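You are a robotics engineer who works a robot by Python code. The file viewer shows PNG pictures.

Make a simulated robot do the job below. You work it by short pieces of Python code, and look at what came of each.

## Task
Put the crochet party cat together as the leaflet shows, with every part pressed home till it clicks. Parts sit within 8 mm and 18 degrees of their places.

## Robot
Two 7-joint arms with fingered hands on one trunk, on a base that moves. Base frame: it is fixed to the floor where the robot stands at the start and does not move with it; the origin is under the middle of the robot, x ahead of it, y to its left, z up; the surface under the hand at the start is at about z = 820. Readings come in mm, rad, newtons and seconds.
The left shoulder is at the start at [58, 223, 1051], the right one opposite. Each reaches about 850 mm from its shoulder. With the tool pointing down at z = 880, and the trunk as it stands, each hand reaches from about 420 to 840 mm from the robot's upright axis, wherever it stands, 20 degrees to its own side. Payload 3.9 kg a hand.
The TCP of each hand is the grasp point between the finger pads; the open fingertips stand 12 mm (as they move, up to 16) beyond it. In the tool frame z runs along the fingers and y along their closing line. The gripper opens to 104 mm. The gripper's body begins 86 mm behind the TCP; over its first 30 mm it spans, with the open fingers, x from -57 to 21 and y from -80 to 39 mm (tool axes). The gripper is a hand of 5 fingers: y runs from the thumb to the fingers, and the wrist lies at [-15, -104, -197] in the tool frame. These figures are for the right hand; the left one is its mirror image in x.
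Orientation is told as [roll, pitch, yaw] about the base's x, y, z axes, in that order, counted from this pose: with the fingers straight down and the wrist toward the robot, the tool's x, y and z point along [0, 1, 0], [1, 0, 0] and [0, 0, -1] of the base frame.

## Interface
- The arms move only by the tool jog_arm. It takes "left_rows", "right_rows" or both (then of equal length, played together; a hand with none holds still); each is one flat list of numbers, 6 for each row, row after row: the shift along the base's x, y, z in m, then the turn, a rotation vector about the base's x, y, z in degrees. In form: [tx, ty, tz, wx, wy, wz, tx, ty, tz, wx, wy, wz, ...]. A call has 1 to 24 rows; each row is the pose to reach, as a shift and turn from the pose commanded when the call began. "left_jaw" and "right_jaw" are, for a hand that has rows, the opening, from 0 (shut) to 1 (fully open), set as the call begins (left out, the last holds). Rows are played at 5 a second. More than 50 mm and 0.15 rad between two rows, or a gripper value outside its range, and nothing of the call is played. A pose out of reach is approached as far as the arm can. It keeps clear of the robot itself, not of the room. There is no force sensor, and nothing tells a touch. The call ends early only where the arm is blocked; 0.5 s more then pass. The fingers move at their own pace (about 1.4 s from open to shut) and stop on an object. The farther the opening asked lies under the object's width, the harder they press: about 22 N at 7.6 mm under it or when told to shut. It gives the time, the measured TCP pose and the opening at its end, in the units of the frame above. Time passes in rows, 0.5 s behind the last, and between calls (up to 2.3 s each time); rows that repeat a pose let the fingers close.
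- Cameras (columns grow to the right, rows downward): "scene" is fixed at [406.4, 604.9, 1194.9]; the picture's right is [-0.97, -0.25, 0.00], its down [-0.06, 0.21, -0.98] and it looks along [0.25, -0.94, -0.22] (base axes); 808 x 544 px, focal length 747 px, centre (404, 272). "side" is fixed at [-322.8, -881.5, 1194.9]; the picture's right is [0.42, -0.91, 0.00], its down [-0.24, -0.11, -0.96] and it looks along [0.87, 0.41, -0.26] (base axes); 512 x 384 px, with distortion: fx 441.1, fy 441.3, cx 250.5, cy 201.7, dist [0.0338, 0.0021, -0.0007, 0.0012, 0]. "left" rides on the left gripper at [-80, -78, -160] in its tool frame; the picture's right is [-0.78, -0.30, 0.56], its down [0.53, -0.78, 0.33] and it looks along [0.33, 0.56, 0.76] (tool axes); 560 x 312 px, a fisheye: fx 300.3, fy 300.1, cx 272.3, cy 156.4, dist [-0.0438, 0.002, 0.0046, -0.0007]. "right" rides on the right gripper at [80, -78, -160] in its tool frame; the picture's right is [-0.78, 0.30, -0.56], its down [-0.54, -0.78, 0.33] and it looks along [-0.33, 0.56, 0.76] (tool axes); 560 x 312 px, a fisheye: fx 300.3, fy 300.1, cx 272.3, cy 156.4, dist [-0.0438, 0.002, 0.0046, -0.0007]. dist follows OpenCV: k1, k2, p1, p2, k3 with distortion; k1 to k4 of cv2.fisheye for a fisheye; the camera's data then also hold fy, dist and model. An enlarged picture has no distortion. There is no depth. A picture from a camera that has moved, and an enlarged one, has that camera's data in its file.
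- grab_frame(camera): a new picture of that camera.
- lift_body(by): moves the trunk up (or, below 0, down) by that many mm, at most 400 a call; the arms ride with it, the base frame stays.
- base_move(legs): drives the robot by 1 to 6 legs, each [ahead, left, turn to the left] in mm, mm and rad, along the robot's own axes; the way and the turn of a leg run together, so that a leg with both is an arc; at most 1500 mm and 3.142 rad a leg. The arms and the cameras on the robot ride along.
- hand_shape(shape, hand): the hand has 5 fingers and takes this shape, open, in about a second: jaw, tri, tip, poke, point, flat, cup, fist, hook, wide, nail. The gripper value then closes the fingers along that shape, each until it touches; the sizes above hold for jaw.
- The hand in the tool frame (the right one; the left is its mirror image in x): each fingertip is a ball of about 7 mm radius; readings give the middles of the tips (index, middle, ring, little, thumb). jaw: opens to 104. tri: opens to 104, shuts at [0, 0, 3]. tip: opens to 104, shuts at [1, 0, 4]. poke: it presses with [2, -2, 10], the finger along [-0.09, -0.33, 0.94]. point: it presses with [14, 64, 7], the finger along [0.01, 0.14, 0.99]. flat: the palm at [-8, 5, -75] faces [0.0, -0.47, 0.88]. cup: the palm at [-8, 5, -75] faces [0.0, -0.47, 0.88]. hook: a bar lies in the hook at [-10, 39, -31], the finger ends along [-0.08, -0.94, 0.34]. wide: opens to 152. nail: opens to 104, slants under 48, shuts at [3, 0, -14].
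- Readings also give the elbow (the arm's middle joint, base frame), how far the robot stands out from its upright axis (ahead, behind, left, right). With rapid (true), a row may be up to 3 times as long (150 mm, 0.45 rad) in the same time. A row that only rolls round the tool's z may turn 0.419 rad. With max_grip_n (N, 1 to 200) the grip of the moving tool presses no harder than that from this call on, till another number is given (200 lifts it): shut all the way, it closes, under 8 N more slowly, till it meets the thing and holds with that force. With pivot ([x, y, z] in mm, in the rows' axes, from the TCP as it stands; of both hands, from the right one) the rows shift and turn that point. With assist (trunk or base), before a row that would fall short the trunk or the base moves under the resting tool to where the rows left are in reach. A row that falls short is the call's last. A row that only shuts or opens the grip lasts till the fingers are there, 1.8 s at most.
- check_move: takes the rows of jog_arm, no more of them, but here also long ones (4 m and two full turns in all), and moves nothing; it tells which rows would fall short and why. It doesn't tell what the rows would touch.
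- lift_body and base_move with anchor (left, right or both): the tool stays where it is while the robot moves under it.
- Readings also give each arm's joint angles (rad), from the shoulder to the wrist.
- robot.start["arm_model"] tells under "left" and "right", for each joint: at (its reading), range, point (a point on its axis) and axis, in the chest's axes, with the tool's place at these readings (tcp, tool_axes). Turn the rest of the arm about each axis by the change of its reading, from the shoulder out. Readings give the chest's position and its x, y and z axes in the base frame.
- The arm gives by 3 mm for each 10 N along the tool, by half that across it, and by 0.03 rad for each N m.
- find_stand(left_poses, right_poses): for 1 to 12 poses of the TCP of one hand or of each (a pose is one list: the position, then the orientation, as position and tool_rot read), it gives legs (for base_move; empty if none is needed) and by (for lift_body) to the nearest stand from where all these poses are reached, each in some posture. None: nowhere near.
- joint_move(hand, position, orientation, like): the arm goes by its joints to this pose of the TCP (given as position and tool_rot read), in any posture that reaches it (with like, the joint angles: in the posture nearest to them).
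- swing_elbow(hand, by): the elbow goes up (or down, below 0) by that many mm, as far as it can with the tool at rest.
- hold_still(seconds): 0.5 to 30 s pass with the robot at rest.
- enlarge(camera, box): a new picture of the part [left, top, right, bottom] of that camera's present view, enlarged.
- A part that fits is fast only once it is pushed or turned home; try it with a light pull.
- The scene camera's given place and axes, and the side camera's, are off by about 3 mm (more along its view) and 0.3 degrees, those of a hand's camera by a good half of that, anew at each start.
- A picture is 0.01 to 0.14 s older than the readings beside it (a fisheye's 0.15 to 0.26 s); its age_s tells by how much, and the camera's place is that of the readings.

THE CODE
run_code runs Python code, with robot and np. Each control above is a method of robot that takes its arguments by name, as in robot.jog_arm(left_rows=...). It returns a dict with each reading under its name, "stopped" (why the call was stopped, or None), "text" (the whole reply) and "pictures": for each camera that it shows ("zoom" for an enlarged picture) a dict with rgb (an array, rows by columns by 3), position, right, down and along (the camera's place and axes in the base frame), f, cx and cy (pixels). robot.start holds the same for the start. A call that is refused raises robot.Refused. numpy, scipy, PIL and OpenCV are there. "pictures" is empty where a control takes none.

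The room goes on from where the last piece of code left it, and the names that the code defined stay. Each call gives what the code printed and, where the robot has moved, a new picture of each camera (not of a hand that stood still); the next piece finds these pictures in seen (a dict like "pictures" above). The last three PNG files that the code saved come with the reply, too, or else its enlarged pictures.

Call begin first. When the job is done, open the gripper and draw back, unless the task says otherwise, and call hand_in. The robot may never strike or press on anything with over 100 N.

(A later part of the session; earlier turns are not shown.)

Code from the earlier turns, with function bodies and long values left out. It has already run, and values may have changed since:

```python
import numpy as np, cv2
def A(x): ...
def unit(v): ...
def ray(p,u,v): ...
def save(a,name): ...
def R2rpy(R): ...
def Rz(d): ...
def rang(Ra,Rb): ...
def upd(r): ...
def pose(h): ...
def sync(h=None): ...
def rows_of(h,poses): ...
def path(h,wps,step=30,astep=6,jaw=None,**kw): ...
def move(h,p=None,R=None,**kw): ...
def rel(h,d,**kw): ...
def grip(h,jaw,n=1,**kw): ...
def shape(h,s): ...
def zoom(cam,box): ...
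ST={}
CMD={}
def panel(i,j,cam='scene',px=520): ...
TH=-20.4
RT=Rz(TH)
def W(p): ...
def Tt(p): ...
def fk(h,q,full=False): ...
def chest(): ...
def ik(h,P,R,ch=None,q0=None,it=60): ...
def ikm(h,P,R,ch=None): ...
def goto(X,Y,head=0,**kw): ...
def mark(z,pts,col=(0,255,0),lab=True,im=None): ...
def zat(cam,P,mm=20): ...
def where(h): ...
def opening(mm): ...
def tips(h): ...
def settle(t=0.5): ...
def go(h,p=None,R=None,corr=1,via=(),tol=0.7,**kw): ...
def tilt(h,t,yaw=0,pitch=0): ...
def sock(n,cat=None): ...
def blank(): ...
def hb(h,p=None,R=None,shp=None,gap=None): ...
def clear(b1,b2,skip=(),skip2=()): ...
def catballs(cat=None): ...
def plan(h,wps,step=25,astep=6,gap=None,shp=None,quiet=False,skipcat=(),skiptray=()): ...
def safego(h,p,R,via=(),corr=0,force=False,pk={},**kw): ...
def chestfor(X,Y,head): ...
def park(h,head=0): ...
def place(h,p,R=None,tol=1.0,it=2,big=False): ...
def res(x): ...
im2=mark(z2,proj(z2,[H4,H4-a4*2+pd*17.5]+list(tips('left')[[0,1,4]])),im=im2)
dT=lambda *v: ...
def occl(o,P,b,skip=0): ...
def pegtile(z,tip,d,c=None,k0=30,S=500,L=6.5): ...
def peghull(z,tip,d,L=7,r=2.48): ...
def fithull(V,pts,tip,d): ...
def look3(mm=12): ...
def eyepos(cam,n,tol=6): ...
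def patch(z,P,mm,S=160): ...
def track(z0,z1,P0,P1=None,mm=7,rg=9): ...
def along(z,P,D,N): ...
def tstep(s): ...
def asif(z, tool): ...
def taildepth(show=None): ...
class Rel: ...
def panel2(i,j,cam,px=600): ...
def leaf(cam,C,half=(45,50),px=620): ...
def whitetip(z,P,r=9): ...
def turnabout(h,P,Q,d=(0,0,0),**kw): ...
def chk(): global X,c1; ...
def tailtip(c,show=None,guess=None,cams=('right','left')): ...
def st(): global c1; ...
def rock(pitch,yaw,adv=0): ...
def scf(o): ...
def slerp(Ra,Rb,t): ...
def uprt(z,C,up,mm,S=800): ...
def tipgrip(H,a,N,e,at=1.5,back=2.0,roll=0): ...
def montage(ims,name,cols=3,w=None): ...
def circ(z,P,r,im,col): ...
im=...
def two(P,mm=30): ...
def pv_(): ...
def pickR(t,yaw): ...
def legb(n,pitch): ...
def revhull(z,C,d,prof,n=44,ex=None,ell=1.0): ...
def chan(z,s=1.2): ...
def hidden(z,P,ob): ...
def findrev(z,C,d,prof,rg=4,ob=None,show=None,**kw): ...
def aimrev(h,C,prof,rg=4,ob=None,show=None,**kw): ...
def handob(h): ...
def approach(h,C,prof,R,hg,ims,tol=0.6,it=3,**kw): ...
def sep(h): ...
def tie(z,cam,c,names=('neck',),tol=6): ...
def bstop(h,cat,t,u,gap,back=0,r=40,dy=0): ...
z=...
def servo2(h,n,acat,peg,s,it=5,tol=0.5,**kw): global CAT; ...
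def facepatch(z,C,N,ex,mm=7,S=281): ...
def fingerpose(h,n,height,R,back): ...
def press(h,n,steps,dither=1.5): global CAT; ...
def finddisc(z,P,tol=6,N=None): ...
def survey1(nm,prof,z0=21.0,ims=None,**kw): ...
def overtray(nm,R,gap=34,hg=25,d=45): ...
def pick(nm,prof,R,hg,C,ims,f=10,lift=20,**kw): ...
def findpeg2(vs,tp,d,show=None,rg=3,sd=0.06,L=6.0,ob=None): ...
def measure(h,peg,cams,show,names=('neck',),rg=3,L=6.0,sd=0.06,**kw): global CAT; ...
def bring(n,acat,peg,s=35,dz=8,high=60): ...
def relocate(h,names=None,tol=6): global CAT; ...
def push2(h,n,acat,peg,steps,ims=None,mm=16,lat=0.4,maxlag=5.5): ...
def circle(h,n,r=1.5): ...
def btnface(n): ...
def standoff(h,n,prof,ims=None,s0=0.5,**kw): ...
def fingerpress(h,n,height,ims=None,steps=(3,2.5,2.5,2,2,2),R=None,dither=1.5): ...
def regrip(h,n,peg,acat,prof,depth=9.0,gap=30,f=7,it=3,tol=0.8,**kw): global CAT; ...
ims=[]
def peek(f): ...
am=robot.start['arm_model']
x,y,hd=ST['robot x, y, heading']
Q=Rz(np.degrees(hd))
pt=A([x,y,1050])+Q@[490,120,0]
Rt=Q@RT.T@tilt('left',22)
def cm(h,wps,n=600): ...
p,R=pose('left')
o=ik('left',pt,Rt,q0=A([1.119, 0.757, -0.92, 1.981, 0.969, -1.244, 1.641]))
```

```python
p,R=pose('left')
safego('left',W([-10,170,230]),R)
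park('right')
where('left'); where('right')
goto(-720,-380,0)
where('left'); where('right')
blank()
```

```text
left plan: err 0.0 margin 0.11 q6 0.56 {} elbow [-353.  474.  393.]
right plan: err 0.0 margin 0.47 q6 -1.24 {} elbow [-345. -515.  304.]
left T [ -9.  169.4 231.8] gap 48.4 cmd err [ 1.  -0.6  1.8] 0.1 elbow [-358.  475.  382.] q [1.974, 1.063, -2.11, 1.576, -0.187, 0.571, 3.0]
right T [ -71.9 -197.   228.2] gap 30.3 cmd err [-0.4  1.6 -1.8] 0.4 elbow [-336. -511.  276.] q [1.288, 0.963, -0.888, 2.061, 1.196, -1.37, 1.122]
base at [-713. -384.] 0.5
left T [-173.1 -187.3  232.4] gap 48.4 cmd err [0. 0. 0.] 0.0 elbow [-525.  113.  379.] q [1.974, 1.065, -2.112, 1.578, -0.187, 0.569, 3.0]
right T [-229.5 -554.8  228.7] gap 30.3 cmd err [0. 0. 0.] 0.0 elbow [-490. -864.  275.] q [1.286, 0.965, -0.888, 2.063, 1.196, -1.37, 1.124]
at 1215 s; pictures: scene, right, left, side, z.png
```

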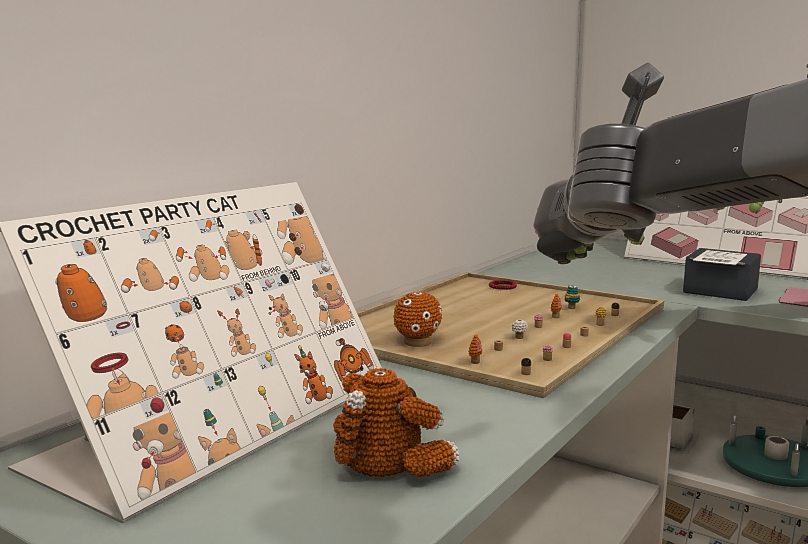

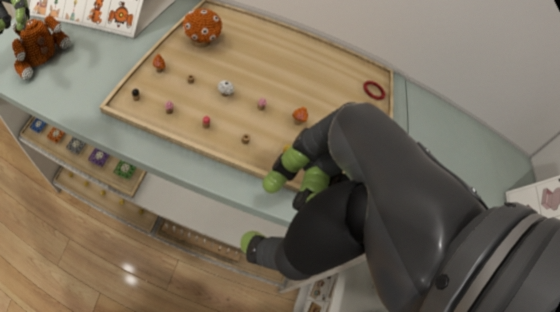

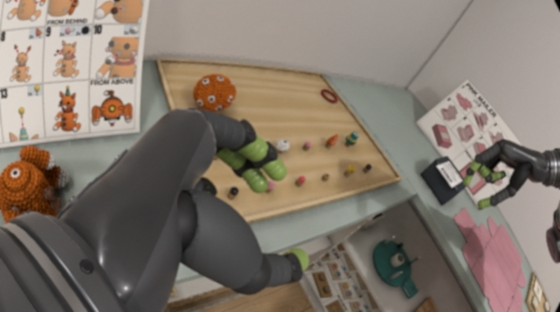

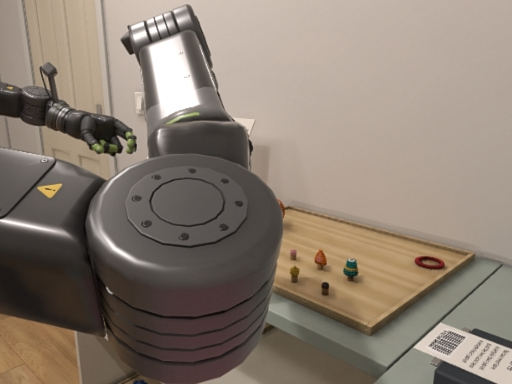

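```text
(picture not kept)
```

```python
x,y,hd=ST['robot x, y, heading']
Q=Rz(np.degrees(hd)); pt=A([x,y,1070])+Q@[500,200,0]; Rt=Q@RT.T@tilt('left',22)
o=ik('left',pt,Rt,q0=A([1.119, 0.757, -0.92, 1.981, 0.969, -1.244, 1.641])); print(o, Tt(pt))
q0=A(ST['left_joint angles']); 
c=chest()
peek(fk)
print(Tt([-322.8,-881.5,1194.9]))
r=robot.joint_move(hand='left',position=[float(v) for v in pt],orientation=[float(v) for v in R2rpy(Rt)],like=[float(v) for v in o['q']])
upd(r); sync(); print(r['stopped']); where('left'); print(rang(pose('left')[1],Rt))
```

```text
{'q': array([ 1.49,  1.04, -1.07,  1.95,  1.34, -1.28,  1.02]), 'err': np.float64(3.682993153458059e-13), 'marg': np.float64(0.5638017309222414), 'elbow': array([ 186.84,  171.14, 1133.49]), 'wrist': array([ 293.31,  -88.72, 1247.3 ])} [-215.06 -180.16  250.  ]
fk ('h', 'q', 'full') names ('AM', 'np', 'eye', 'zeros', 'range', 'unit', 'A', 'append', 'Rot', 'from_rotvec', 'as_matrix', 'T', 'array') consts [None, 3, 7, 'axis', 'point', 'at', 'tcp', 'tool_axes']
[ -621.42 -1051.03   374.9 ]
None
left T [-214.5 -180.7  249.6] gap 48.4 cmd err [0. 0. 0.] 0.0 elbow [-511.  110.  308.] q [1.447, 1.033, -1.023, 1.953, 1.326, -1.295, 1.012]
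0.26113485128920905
at 1218 s; pictures: scene, left, side
```

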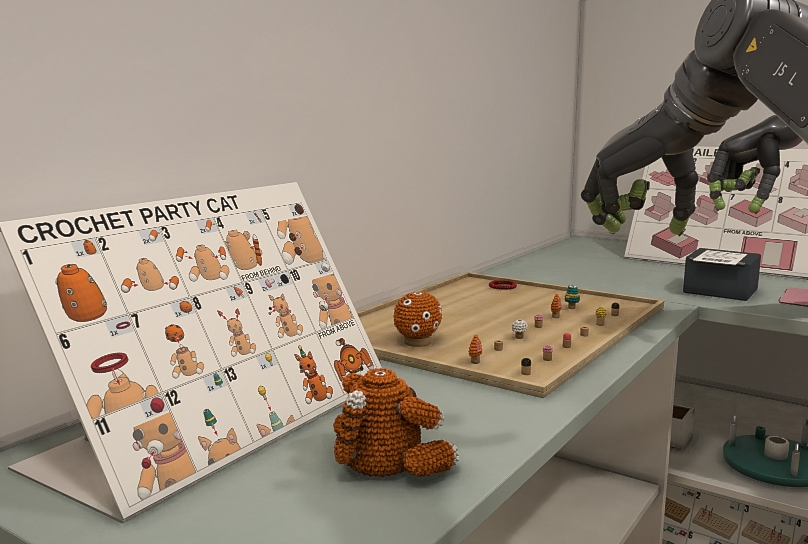

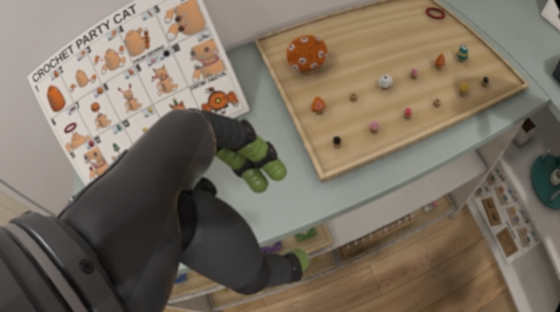

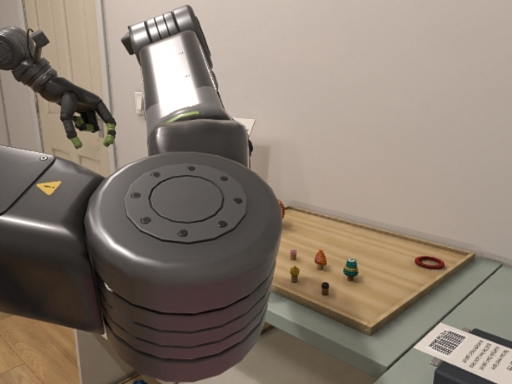

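```python
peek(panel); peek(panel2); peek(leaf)
ims=[panel(i,j) for i,j in [(1,0),(1,1),(1,2),(1,3),(1,4),(2,0)]]
montage(ims,'a.png',3)
ims=[panel(i,j) for i,j in [(2,1),(2,2),(2,3),(2,4)]]
montage(ims,'b.png',2)
z=zat('scene',sock('neck')[0]-[0,0,45],75)
save(z['rgb'],'c.png')
```

```text
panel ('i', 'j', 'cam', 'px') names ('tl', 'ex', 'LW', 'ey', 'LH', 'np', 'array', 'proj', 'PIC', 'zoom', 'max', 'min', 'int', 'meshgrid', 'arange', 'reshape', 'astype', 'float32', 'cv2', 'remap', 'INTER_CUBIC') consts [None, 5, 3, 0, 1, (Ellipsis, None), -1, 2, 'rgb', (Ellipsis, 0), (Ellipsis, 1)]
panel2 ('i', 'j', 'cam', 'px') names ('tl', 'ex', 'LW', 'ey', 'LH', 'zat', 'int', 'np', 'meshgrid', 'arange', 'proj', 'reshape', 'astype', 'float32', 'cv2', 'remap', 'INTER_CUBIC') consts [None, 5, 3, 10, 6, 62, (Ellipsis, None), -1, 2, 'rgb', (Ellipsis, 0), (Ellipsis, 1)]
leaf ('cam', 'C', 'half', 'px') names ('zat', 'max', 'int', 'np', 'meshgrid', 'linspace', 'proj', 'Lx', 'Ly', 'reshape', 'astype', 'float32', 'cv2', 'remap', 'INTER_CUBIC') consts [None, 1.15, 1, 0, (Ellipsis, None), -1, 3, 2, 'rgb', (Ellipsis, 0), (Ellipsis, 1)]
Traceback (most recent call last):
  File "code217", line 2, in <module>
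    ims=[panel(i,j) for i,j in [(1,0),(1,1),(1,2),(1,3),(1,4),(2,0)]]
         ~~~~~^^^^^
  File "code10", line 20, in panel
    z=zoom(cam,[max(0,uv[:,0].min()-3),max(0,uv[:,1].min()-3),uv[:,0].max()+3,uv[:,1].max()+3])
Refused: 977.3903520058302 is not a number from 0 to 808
at 1218 s; pictures: none, as the robot has not moved
```

```python
a=zoom('scene',[55,300,215,420])['rgb']; save(a,'a.png')
a=zoom('scene',[195,255,385,415])['rgb']; save(a,'b.png')
a=zoom('scene',[90,370,310,520])['rgb']; save(a,'c.png')
```

```text
at 1218 s; pictures: a.png, b.png, c.png
```

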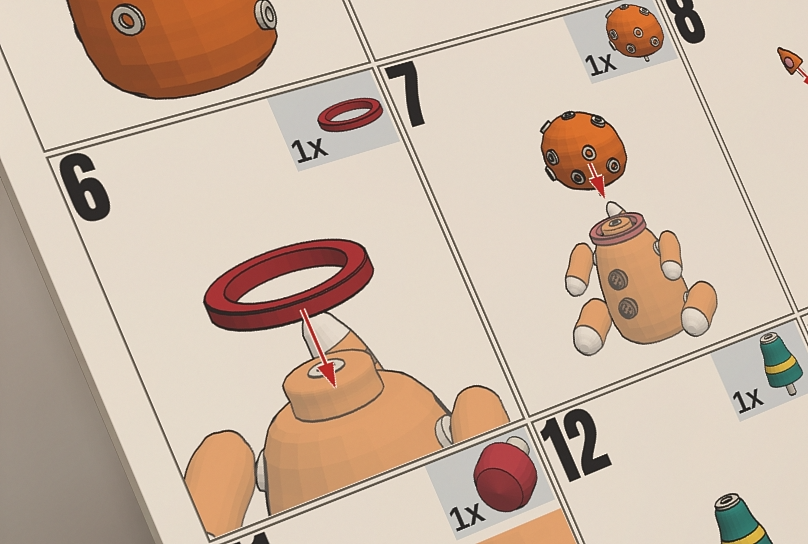

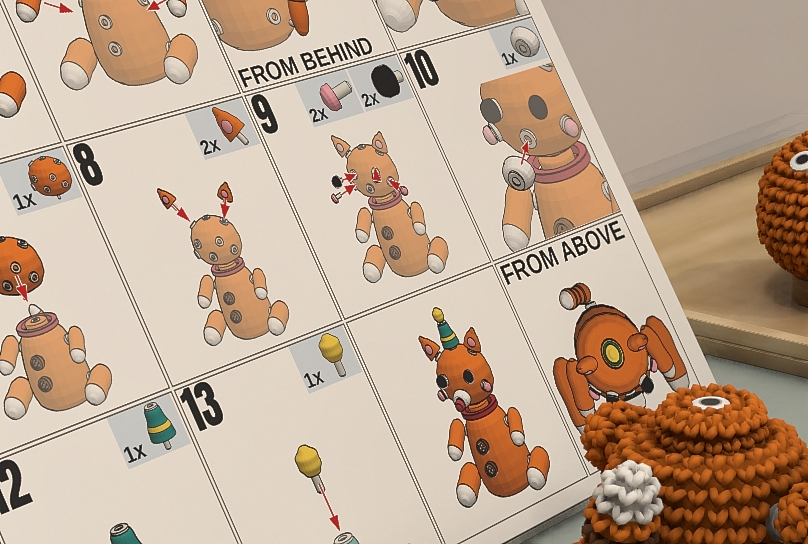

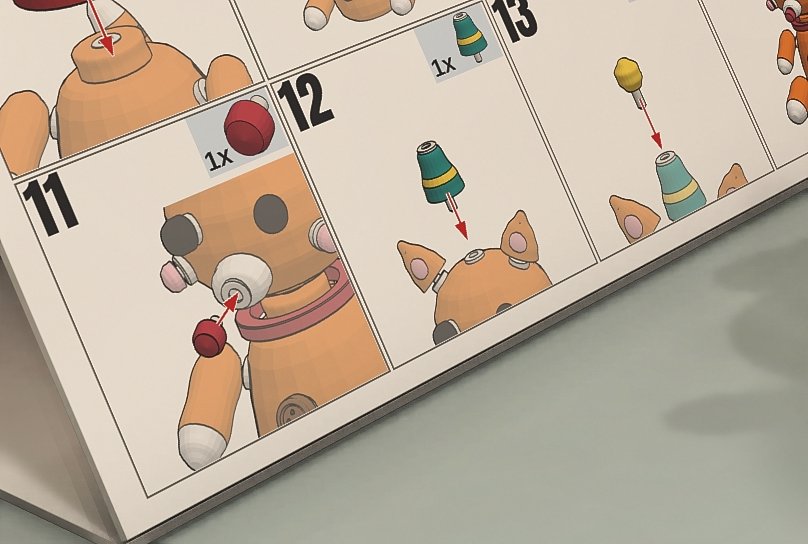

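```python
RG=W([220,-713,12])
ims=[zat(c,RG,45)['rgb'] for c in ['side','scene','right']]
montage(ims,'a.png',3)
for X,Y,hd in [(-495,-400,15),(-495,-400,0),(-520,-400,0),(-500,-430,0)]:
    ch=chestfor(X,Y,hd)
    for t,yaw in [(0,0),(0,-20),(15,-20),(25,-20),(35,-20)]:
        o=ikm('right',RG+[0,0,6],tilt('right',t,yaw),ch)
        print(X,Y,hd,t,yaw,'err %.1f marg %.2f'%(o['err'],o['marg']),o['q'].round(2),Tt(o['elbow']).round())
print(ST['robot stands out'] if 'robot stands out' in ST else list(ST.keys()))
```

```text
-495 -400 15 0 0 err 0.0 marg 1.03 [ 0.99  0.93 -0.84  1.13  0.92 -0.98  0.4 ] [-177. -808.  220.]
-495 -400 15 0 -20 err 0.0 marg 0.88 [ 1.02  0.89 -0.9   1.17  0.69 -1.13  0.87] [-167. -796.  220.]
-495 -400 15 15 -20 err 0.0 marg 1.08 [ 0.9   0.97 -0.78  1.2   0.88 -0.93  0.87] [-192. -821.  213.]
-495 -400 15 25 -20 err 0.0 marg 1.16 [ 0.74  0.95 -0.55  1.19  0.98 -0.85  0.77] [-209. -824.  190.]
-495 -400 15 35 -20 err 0.0 marg 1.12 [ 0.62  0.91 -0.35  1.16  1.12 -0.77  0.63] [-223. -821.  169.]
-495 -400 0 0 0 err 0.0 marg 0.67 [ 1.19  0.43 -0.81  0.71  0.81 -0.96  0.14] [-187. -747.  218.]
-495 -400 0 0 -20 err 0.0 marg 0.72 [ 1.2   0.4  -0.89  0.75  0.58 -1.06  0.65] [-183. -737.  218.]
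-495 -400 0 15 -20 err 0.0 marg 0.79 [ 1.13  0.49 -0.79  0.82  0.78 -0.94  0.62] [-202. -765.  204.]
-495 -400 0 25 -20 err 0.0 marg 0.79 [ 1.06  0.52 -0.69  0.83  0.92 -0.86  0.54] [-214. -775.  191.]
-495 -400 0 35 -20 err 0.0 marg 0.76 [ 0.99  0.51 -0.53  0.8   1.06 -0.81  0.4 ] [-223. -774.  175.]
-520 -400 0 0 0 err 0.0 marg 0.27 [ 1.32  0.26 -0.68  0.3   0.77 -0.86 -0.09] [-183. -695.  252.]
-520 -400 0 0 -20 err 0.0 marg 0.38 [ 1.3   0.25 -0.81  0.41  0.55 -0.94  0.5 ] [-185. -691.  243.]
-520 -400 0 15 -20 err 0.0 marg 0.51 [ 1.22  0.37 -0.73  0.55  0.78 -0.87  0.46] [-203. -729.  223.]
-520 -400 0 25 -20 err 0.0 marg 0.53 [ 1.16  0.4  -0.61  0.56  0.92 -0.81  0.37] [-212. -740.  210.]
-520 -400 0 35 -20 err 0.0 marg 0.49 [ 1.11  0.39 -0.42  0.52  1.04 -0.79  0.21] [-218. -741.  199.]
-500 -430 0 0 0 err 0.0 marg 0.67 [ 1.21  0.38 -0.84  0.71  0.78 -0.96  0.2 ] [-186. -762.  219.]
-500 -430 0 0 -20 err 0.0 marg 0.70 [ 1.22  0.35 -0.91  0.73  0.55 -1.07  0.69] [-181. -749.  220.]
-500 -430 0 15 -20 err 0.0 marg 0.79 [ 1.14  0.45 -0.82  0.83  0.74 -0.94  0.68] [-201. -782.  204.]
-500 -430 0 25 -20 err 0.0 marg 0.81 [ 1.07  0.48 -0.73  0.84  0.88 -0.85  0.62] [-213. -794.  190.]
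-500 -430 0 35 -20 err 0.0 marg 0.79 [ 1.    0.49 -0.59  0.83  1.02 -0.78  0.5 ] [-224. -796.  175.]
['stopped', 'text', 'clock', 'left_position', 'left_tool_rot', 'left_finger_gap', 'left_shape', 'left_fingertips', 'left_joint angles', 'left_elbow', 'right_position', 'right_tool_rot', 'right_finger_gap', 'right_shape', 'right_fingertips', 'right_joint angles', 'right_elbow', 'trunk travel left (down, up)', 'robot x, y, heading', 'stands out', 'chest position', 'chest axes', 'arm_model', "left joints allow a turn about the tool's z of", "right joints allow a turn about the tool's z of", 'right hand out of reach, approached as far as the arm can', 'left hand out of reach, approached as far as the arm can']
at 1218 s; pictures: a.png
```

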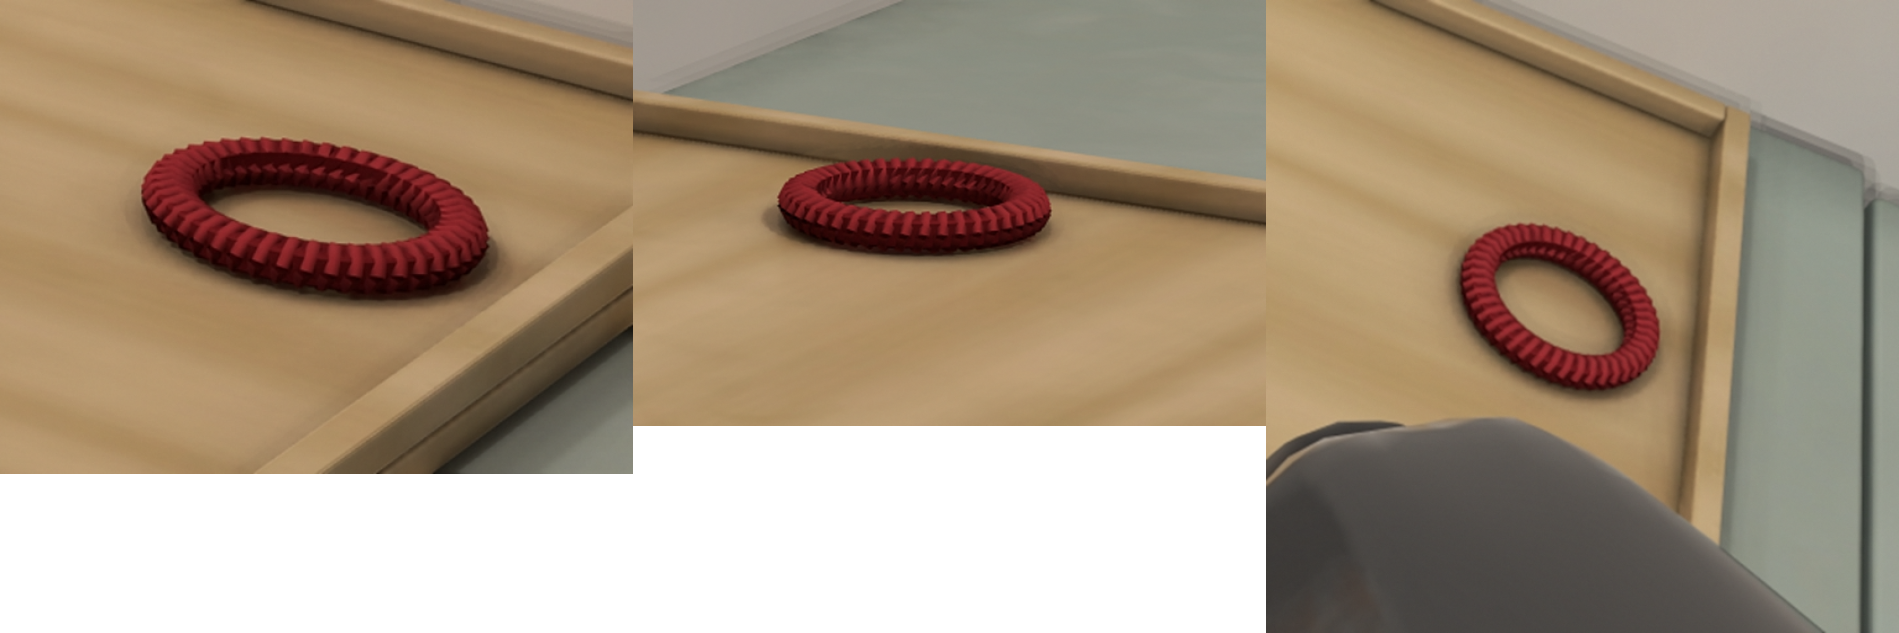

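```python
from scipy.optimize import least_squares
def redmask(z):
    a=z['rgb'].astype(float); r,g,b=a[...,0],a[...,1],a[...,2]
    m=((r>1.9*g)&(r>25)&(b>0.75*g)).astype(np.uint8)
    m=cv2.morphologyEx(m,cv2.MORPH_CLOSE,np.ones((5,5),np.uint8)); m=cv2.morphologyEx(m,cv2.MORPH_OPEN,np.ones((3,3),np.uint8))
    return m
def ringrays(z,step=4,minlen=60):
    m=redmask(z); cs,_=cv2.findContours(m,cv2.RETR_LIST,cv2.CHAIN_APPROX_NONE)
    pts=np.vstack([c[::step,0] for c in cs if len(c)>minlen]).astype(float)
    D=np.array([ray(z,u,v)[1] if isinstance(ray(z,u,v),tuple) else ray(z,u,v) for u,v in pts])
    return A(z['position']),D,pts
def ringpts(C,N,R,n=120):
    e1=unit(np.cross(N,[1,0.1,0])); e2=np.cross(N,e1); t=np.linspace(0,2*np.pi,n,endpoint=False)
    return C+R*(np.cos(t)[:,None]*e1+np.sin(t)[:,None]*e2)
def ringres(o,D,C,N,R,r):
    P=ringpts(C,N,R,240)-o
    d=np.linalg.norm(np.cross(D[:,None,:],P[None,:,:]),axis=2).min(1)
    return d-r
vs=[zat(c,RG,45) for c in ['side','scene','right']]
for z,nm in zip(vs,['side','scene','right']):
    o,D,pts=ringrays(z)
    s=least_squares(lambda x: ringres(o,D,W([x[0],x[1],8.3+x[3]]),A([0,0,1.]),x[2],x[3]),[220,-713,24,5],loss='soft_l1',f_scale=0.5)
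    print(nm,s.x.round(2),np.std(s.fun).round(2))
blank()
```

```text
side [ 229.58 -707.87   23.67    3.89] 0.3
scene [ 229.51 -715.49   24.19    3.91] 0.26
right [ 225.05 -708.58   23.52    4.07] 0.22
at 1218 s; pictures: z.png
```

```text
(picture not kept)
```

```python
RG=W([227,-709,12.3]); RR,Rr=23.7,4.0
goto(-498,-400,15)
shape('right','tri'); grip('right',opening(74),n=3,max_grip_n=6)
settle(); print(sep('right')); print(tips('right'))
Rk=tilt('right',0,-20)
safego('right',RG+[0,0,70],Rk,via=[(W([150,-620,200]),Rk)])
where('right')
z=zat('right',RG,50); save(z['rgb'],'a.png')
```

```text
base at [-501. -404.] 15.0
88.2
[[ 525.48 -525.15 1046.6 ]
 [ 523.74 -541.51 1040.06]
 [ 469.8  -573.98 1088.02]
 [ 468.2  -587.75 1090.44]
 [ 436.81 -525.42 1044.19]]
right plan: err 0.0 margin 0.44 q6 -1.21 {} elbow [-158. -797.  260.]
right T [ 228.6 -712.2   83.9] gap 76.9 cmd err [ 1.6 -3.2  1.6] 0.2 elbow [-155. -802.  264.] q [1.267, 0.922, -1.096, 1.166, 0.824, -1.204, 0.862]
at 1229 s; pictures: scene, right, left, side, a.png
```

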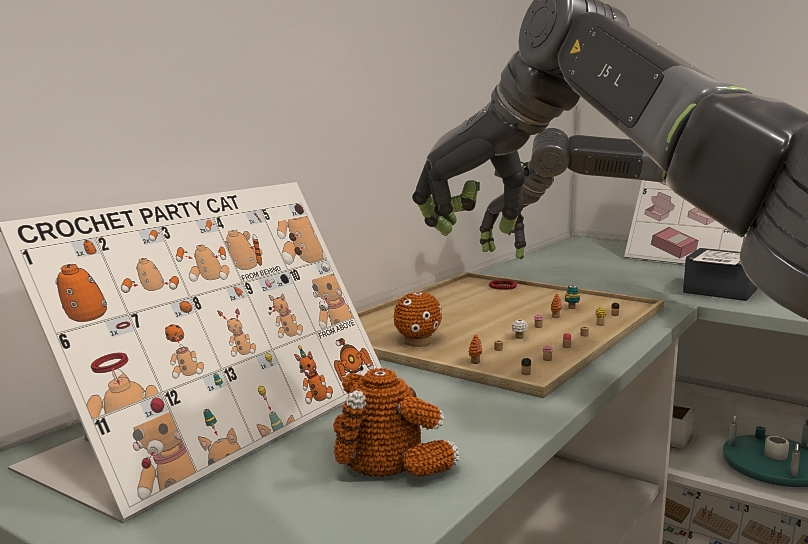

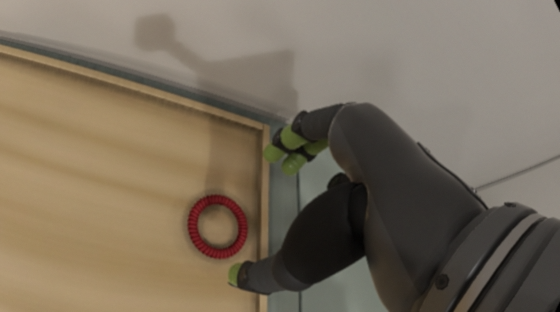

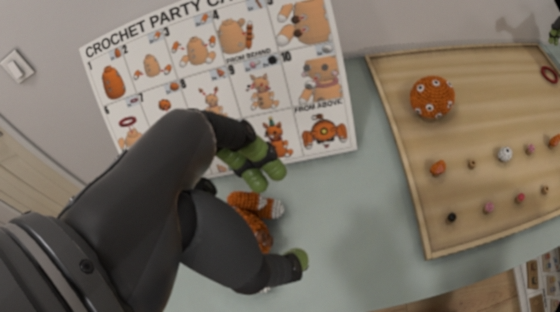

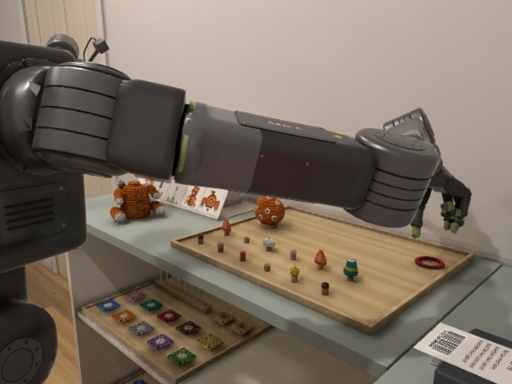

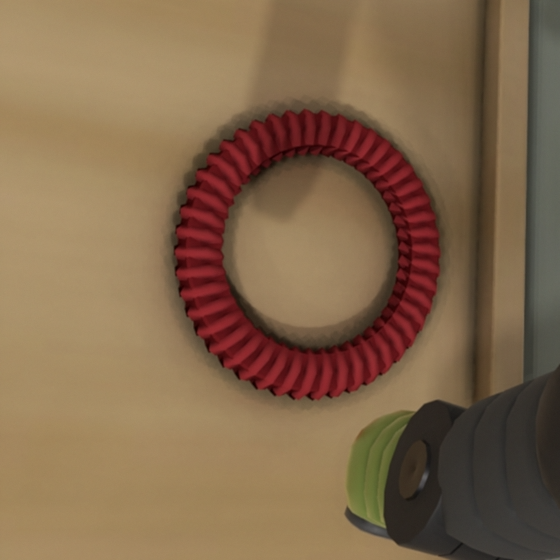

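```python
def fitring(z,C,N=A([0,0,1.]),free='xy',R=RR,r=Rr,ob=None):
    o,D,pts=ringrays(z)
    if free=='xy':
        f=lambda x: ringres(o,D,C+[x[0],x[1],0],N,x[2],x[3]); s=least_squares(f,[0,0,R,r],loss='cauchy',f_scale=0.4)
        return C+[s.x[0],s.x[1],0],s.x[2:],np.median(abs(s.fun))
    if free=='xyz':
        f=lambda x: ringres(o,D,C+x,N,R,r); s=least_squares(f,[0,0,0],loss='cauchy',f_scale=0.4)
        return C+s.x,N,np.median(abs(s.fun))
    e1=unit(np.cross(N,[1,0.1,0])); e2=np.cross(N,e1)
    f=lambda x: ringres(o,D,C+x[:3],unit(N+x[3]*e1+x[4]*e2),R,r); s=least_squares(f,[0,0,0,0,0],loss='cauchy',f_scale=0.4)
    return C+s.x[:3],unit(N+s.x[3]*e1+s.x[4]*e2),np.median(abs(s.fun))
C,rr,e=fitring(z,RG); print(Tt(C),rr,e); RG=C
Rk=tilt('right',0,0)
def tooltips(h):
    p,R=pose(h); return (tips(h)-p)@R
print(tooltips('right').round(1))
safego('right',RG+[0,0,35]+Rk@[2,0,0],Rk); place('right',RG+[0,0,35]+Rk@[2,0,0],Rk); settle()
z=zat('right',RG,55); C,rr,e=fitring(z,RG); print(Tt(C),rr,e)
print(fitring(z,RG,free='xyz'),RG)
print(Tt(tips('right')).round(1) if tips('right').ndim==1 else np.array([Tt(t) for t in tips('right')]).round(1))
z2=zat('side',RG+[0,0,15],60)
montage([z['rgb'],z2['rgb']],'a.png',2)
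```

```text
[ 227.65 -710.88   12.3 ] [23.59  4.18] 0.16090611081656858
[[  9.   43.5   4.1]
 [ -8.7  43.4   3.9]
 [-25.3  -6.8 -55. ]
 [-37.2  -7.  -62.5]
 [ -0.3 -44.7   2.5]]
right plan: err 0.0 margin 0.86 q6 -1.01 {'table': (27.7, 'f1t')} elbow [-169. -803.  236.]
[ 227.97 -710.12   12.3 ] [23.62  4.13] 0.147431773370871
(array([ 592.21, -858.2 ,  832.03]), array([0., 0., 1.]), np.float64(0.19131601923467034)) [ 591.58 -858.65  832.3 ]
[[ 270.9 -699.4   42.7]
 [ 270.8 -717.1   42.8]
 [ 220.5 -734.3  101.4]
 [ 220.3 -746.2  108.9]
 [ 182.7 -709.2   43.9]]
at 1233 s; pictures: scene, right, side, a.png
```

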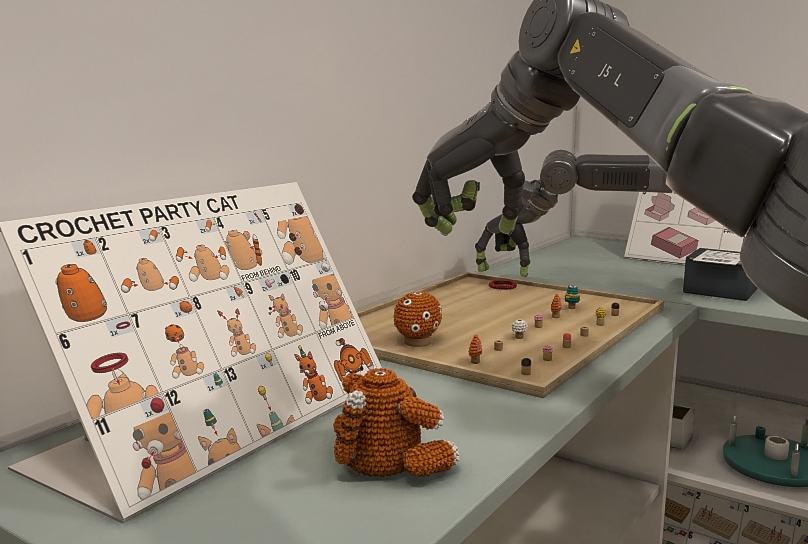

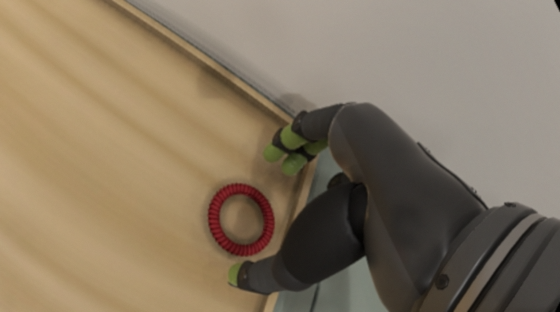

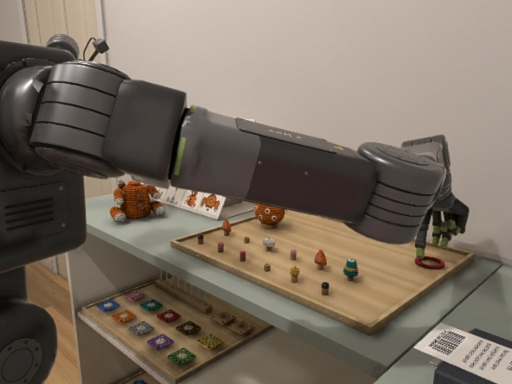

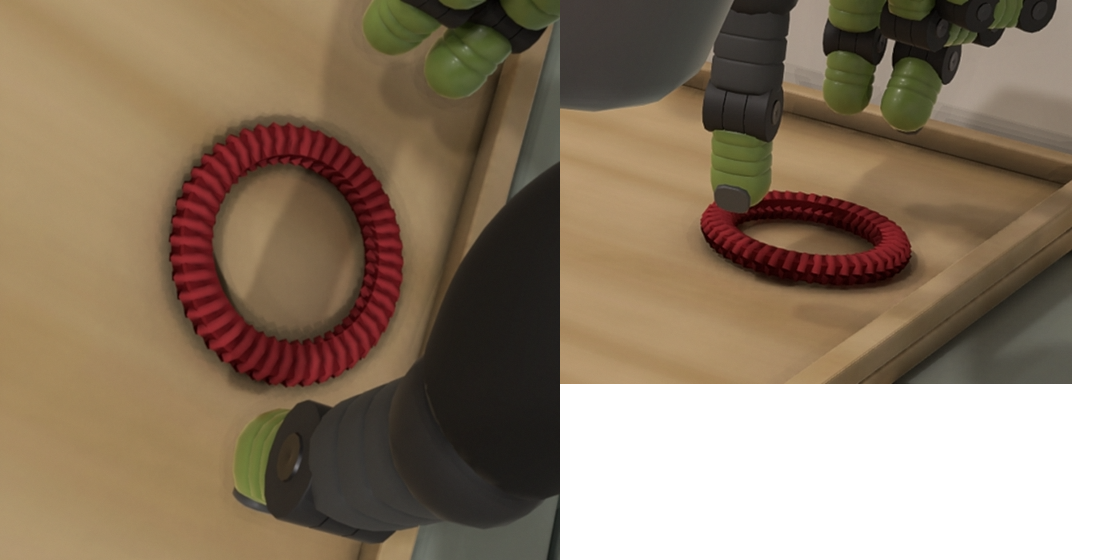

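```python
RG=C
grip('right',opening(66),n=2)
place('right',RG+[0,0,20],Rk)
move('right',CMD['right'][0]+[0,0,-10.5],step=4); settle()
where('right'); print(np.array([Tt(t) for t in tips('right')]).round(1))
z2=zat('side',RG+[0,0,5],55); z=zat('right',RG,55)
montage([z['rgb'],z2['rgb']],'a.png',2)
print(fitring(z,RG,free='xyz')[0]-pose('right')[0])
```

```text
right T [ 227.  -710.3   22.9] gap 65.9 cmd err [-1.5  2.4 -0.5] 0.4 elbow [-170. -808.  242.] q [1.14, 0.934, -1.068, 1.08, 1.018, -0.927, 0.44]
[[ 267.5 -701.5   18.7]
 [ 266.9 -719.4   18.9]
 [ 220.4 -735.6   77.9]
 [ 218.8 -746.    84.9]
 [ 186.2 -710.6   19.2]]
[  0.46  -1.2  -10.72]
at 1237 s; pictures: scene, right, side, a.png
```

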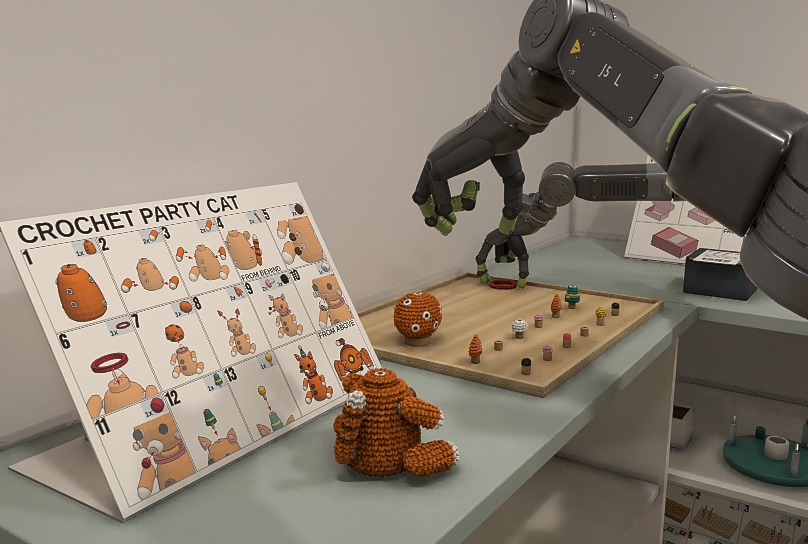

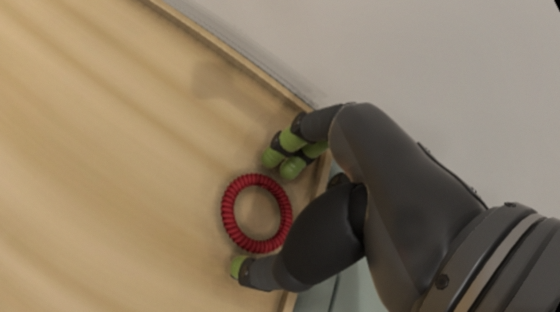

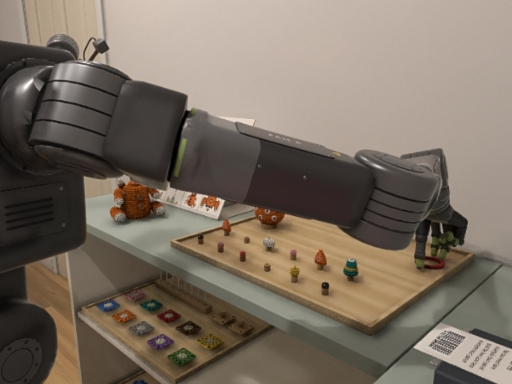

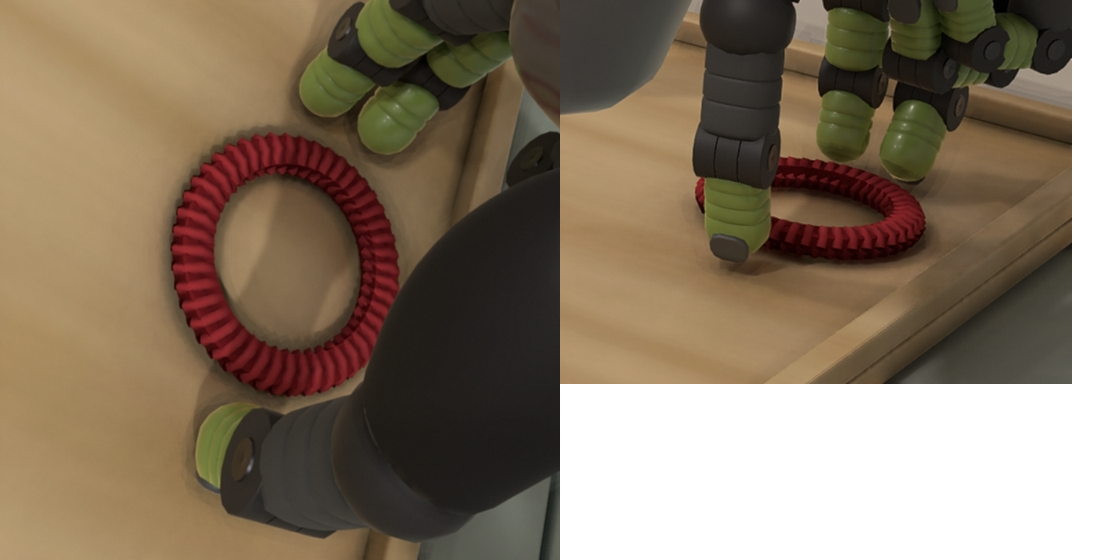

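```python
move('right',CMD['right'][0]+[0,0,-2.3],step=3); settle()
where('right')
print(fitring(zat('right',RG,55),RG,free='xyz')[0]-pose('right')[0])
grip('right',0,n=6,max_grip_n=4); settle(1.0)
where('right'); print(tooltips('right').round(1))
rel('right',[0,0,12],step=4); settle()
where('right'); print(tooltips('right').round(1))
p,R=pose('right')
z2=zat('side',p-[0,0,5],55); z=zat('right',p-[0,0,8],55)
montage([z['rgb'],z2['rgb']],'a.png',2)
C,N,e=fitring(z,p-[0,0,8],free='all'); print(C-p,N,e)
```

```text
right T [ 227.1 -708.9   21.5] gap 65.9 cmd err [-1.4  3.8  0.4] 0.4 elbow [-168. -806.  240.] q [1.136, 0.935, -1.068, 1.082, 1.016, -0.923, 0.442]
[ 1.01 -1.56 -9.52]
right T [ 227.1 -708.8   21.8] gap 51.8 cmd err [-1.4  3.9  0.7] 0.4 elbow [-168. -806.  240.] q [1.138, 0.934, -1.068, 1.082, 1.016, -0.925, 0.44]
[[  8.9  32.9   4.8]
 [ -8.6  32.8   4.3]
 [-24.6  -5.6 -62.2]
 [-36.2  -7.2 -68.2]
 [  0.2 -33.8   3. ]]
right T [ 228.3 -709.    32.8] gap 51.4 cmd err [-0.2  3.7 -0.3] 0.4 elbow [-168. -812.  243.] q [1.154, 0.941, -1.061, 1.096, 1.018, -0.951, 0.44]
[[  8.2  33.4   4. ]
 [ -9.   33.9   4.3]
 [-24.6  -5.6 -62.2]
 [-36.2  -7.2 -68.2]
 [  1.2 -33.5   3.2]]
[ 0.07 -0.57 -9.32] [-0.  0.  1.] 0.1602265219070178
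at 1243 s; pictures: scene, right, side, a.png
```

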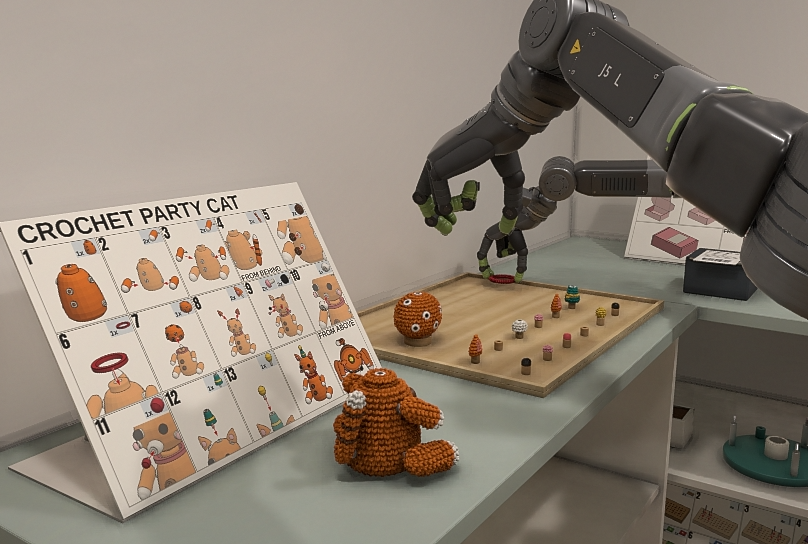

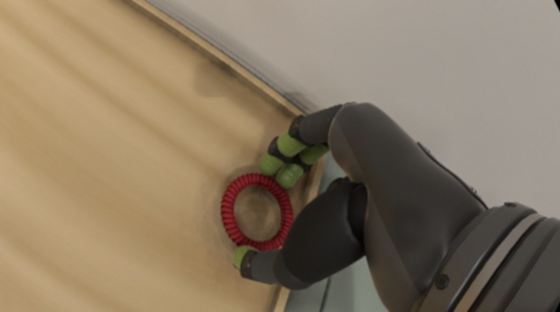

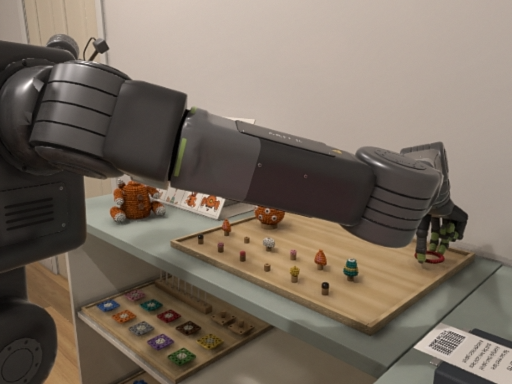

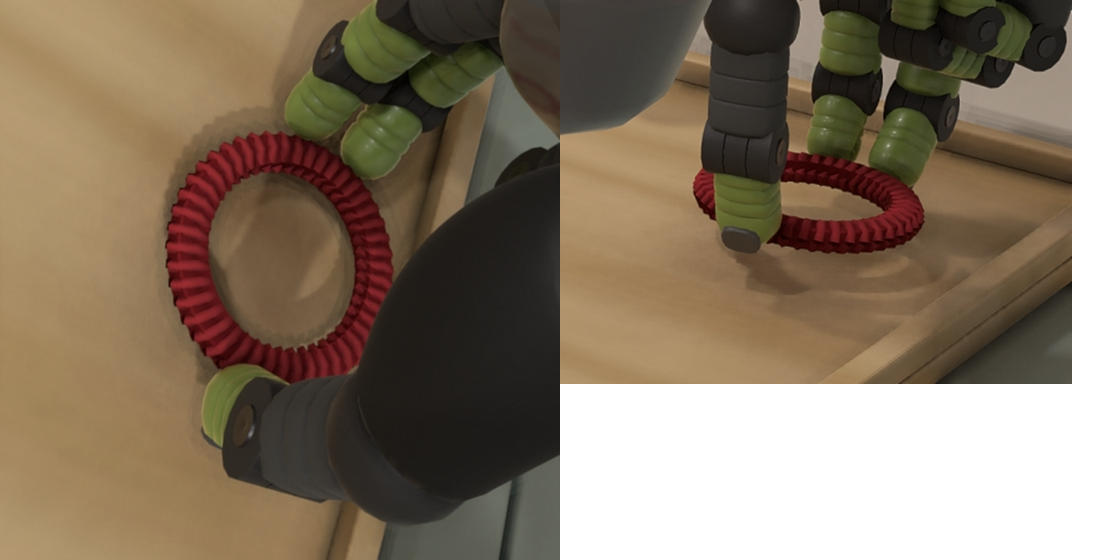

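```python
def ringin():
    p,R=pose('right'); z=zat('right',p+R@[0,0,9],50)
    C,N,e=fitring(z,p+R@[0,0,9.3],N=-R[:,2],free='all'); print('ring in tool',((C-p)@R).round(2),(N@R).round(3),round(e,2),'gap',ST['right_finger_gap']); return C,N,z
ringin(); settle(5); ringin()
# planning for the cat
nk=sock('neck')[0]
for X,Y,hd in [(-560,-60,0),(-560,-200,0),(-560,-250,10),(-501,-404,15)]:
    ch=chestfor(X,Y,hd)
    for yaw in [-35,0,35,50]:
        R=tilt('right',0,yaw); P=nk+[0,0,-11+9.3]
        o=ikm('right',P,R,ch)
        cl=clear(hb('right',P,R,'tri',62),catballs())
        print(X,Y,hd,yaw,'err %.1f marg %.2f'%(o['err'],o['marg']),o['q'].round(2),cl)
blank()
```

```text
ring in tool [-0.49  0.28  9.3 ] [ 0.   -0.01 -1.  ] 0.18 gap 51.4
ring in tool [-0.79  0.22  9.91] [ 0.01 -0.02 -1.  ] 0.17 gap 50.9
-560 -60 0 -35 err 0.0 marg 0.24 [ 1.53 -0.14 -1.54  1.15  0.84 -1.76  1.84] (2.8, 'f0t', 'armM')
-560 -60 0 0 err 0.0 marg 0.46 [ 1.45  0.06 -1.45  1.42  0.75 -1.49  1.34] (0.6, 'f1t', 'armM')
-560 -60 0 35 err 0.0 marg 0.59 [ 1.37  0.19 -1.32  1.45  0.92 -1.2   0.64] (9.7, 'f1t', 'body')
-560 -60 0 50 err 0.0 marg 0.60 [ 1.34  0.2  -1.26  1.39  1.08 -1.13  0.26] (9.8, 'tht', 'body')
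-560 -200 0 -35 err 145.5 marg 0.00 [ 1.45 -0.4  -1.36  0.71  0.6  -1.79  1.74] (2.8, 'f0t', 'armM')
-560 -200 0 0 err 23.3 marg 0.00 [ 1.45 -0.4  -1.39  0.8   0.67 -1.41  1.23] (0.6, 'f1t', 'armM')
-560 -200 0 35 err 0.0 marg 0.15 [ 1.42 -0.25 -1.34  0.96  0.88 -1.14  0.62] (9.7, 'f1t', 'body')
-560 -200 0 50 err 0.0 marg 0.17 [ 1.4  -0.23 -1.28  0.92  1.04 -1.07  0.25] (9.8, 'tht', 'body')
-560 -250 10 -35 err 1679.3 marg 0.00 [ 2.97  2.57  1.61  0.03  2.84 -2.01 -3.  ] (2.8, 'f0t', 'armM')
-560 -250 10 0 err 0.0 marg 0.02 [ 1.45 -0.38 -1.34  0.74  0.63 -1.44  1.28] (0.6, 'f1t', 'armM')
-560 -250 10 35 err 0.0 marg 0.22 [ 1.42 -0.18 -1.32  0.96  0.82 -1.18  0.72] (9.7, 'f1t', 'body')
-560 -250 10 50 err 0.0 marg 0.25 [ 1.4  -0.15 -1.27  0.93  0.97 -1.09  0.37] (9.8, 'tht', 'body')
-501 -404 15 -35 err 346.5 marg 0.00 [ 1.44 -0.4  -1.14  0.49  0.38 -1.9   1.9 ] (2.8, 'f0t', 'armM')
-501 -404 15 0 err 1920.1 marg 0.00 [ 2.97  1.12  1.14  0.03  2.63 -2.01 -3.  ] (0.6, 'f1t', 'armM')
-501 -404 15 35 err 110.9 marg 0.00 [ 1.45 -0.4  -1.31  0.64  0.73 -1.18  0.83] (9.7, 'f1t', 'body')
-501 -404 15 50 err 88.7 marg 0.00 [ 1.45 -0.4  -1.28  0.59  0.88 -1.06  0.49] (9.8, 'tht', 'body')
at 1248 s; pictures: scene, side, z.png
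```

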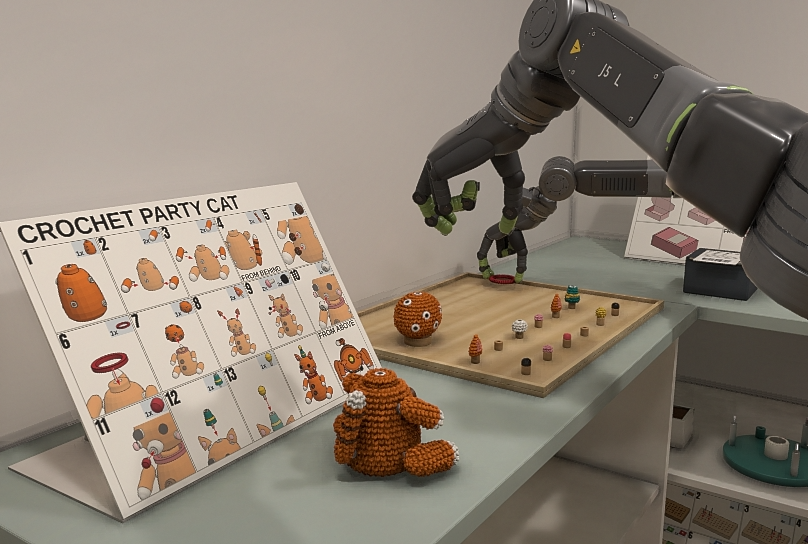

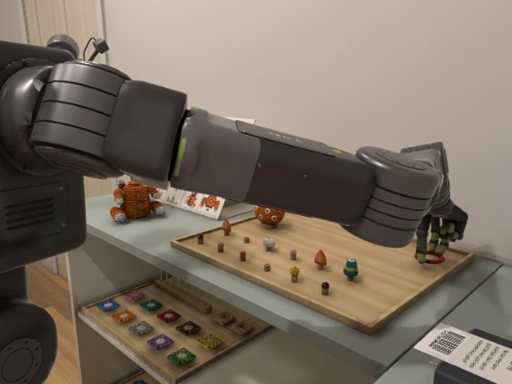

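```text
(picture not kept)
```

```python
move('right',CMD['right'][0]+[0,0,-13],step=5,max_grip_n=2); settle()
ringin(); where('right')
p,R=pose('right')
pts=[W([X,Y,16]) for X in (150,200,300) for Y in (-745,-750,-755)]
z=zat('right',W([200,-745,16]),110); im=mark(z,pts)
z2=zat('side',W([227,-745,16]),90); im2=mark(z2,pts)
montage([im,im2],'a.png',2)
for yaw in [-45,-60,-75,-90]:
    o=ik('right',W([215,-750,28]),tilt('right',0,yaw)); print(yaw,o['err'],o['marg'],o['q'])
```

```text
ring in tool [-0.42  0.06  9.18] [-0. -0. -1.] 0.18 gap 51.6
right T [ 228.  -709.1   20.3] gap 51.6 cmd err [-0.6  3.6  0.2] 0.4 elbow [-170. -806.  239.] q [1.133, 0.932, -1.061, 1.077, 1.016, -0.923, 0.435]
Traceback (most recent call last):
  File "code226", line 5, in <module>
    z=zat('right',W([200,-745,16]),110); im=mark(z,pts)
Refused: -5.8156866984587055 is not a number from 0 to 312
at 1249 s; pictures: scene, right, side, 3262_zoom.png
```

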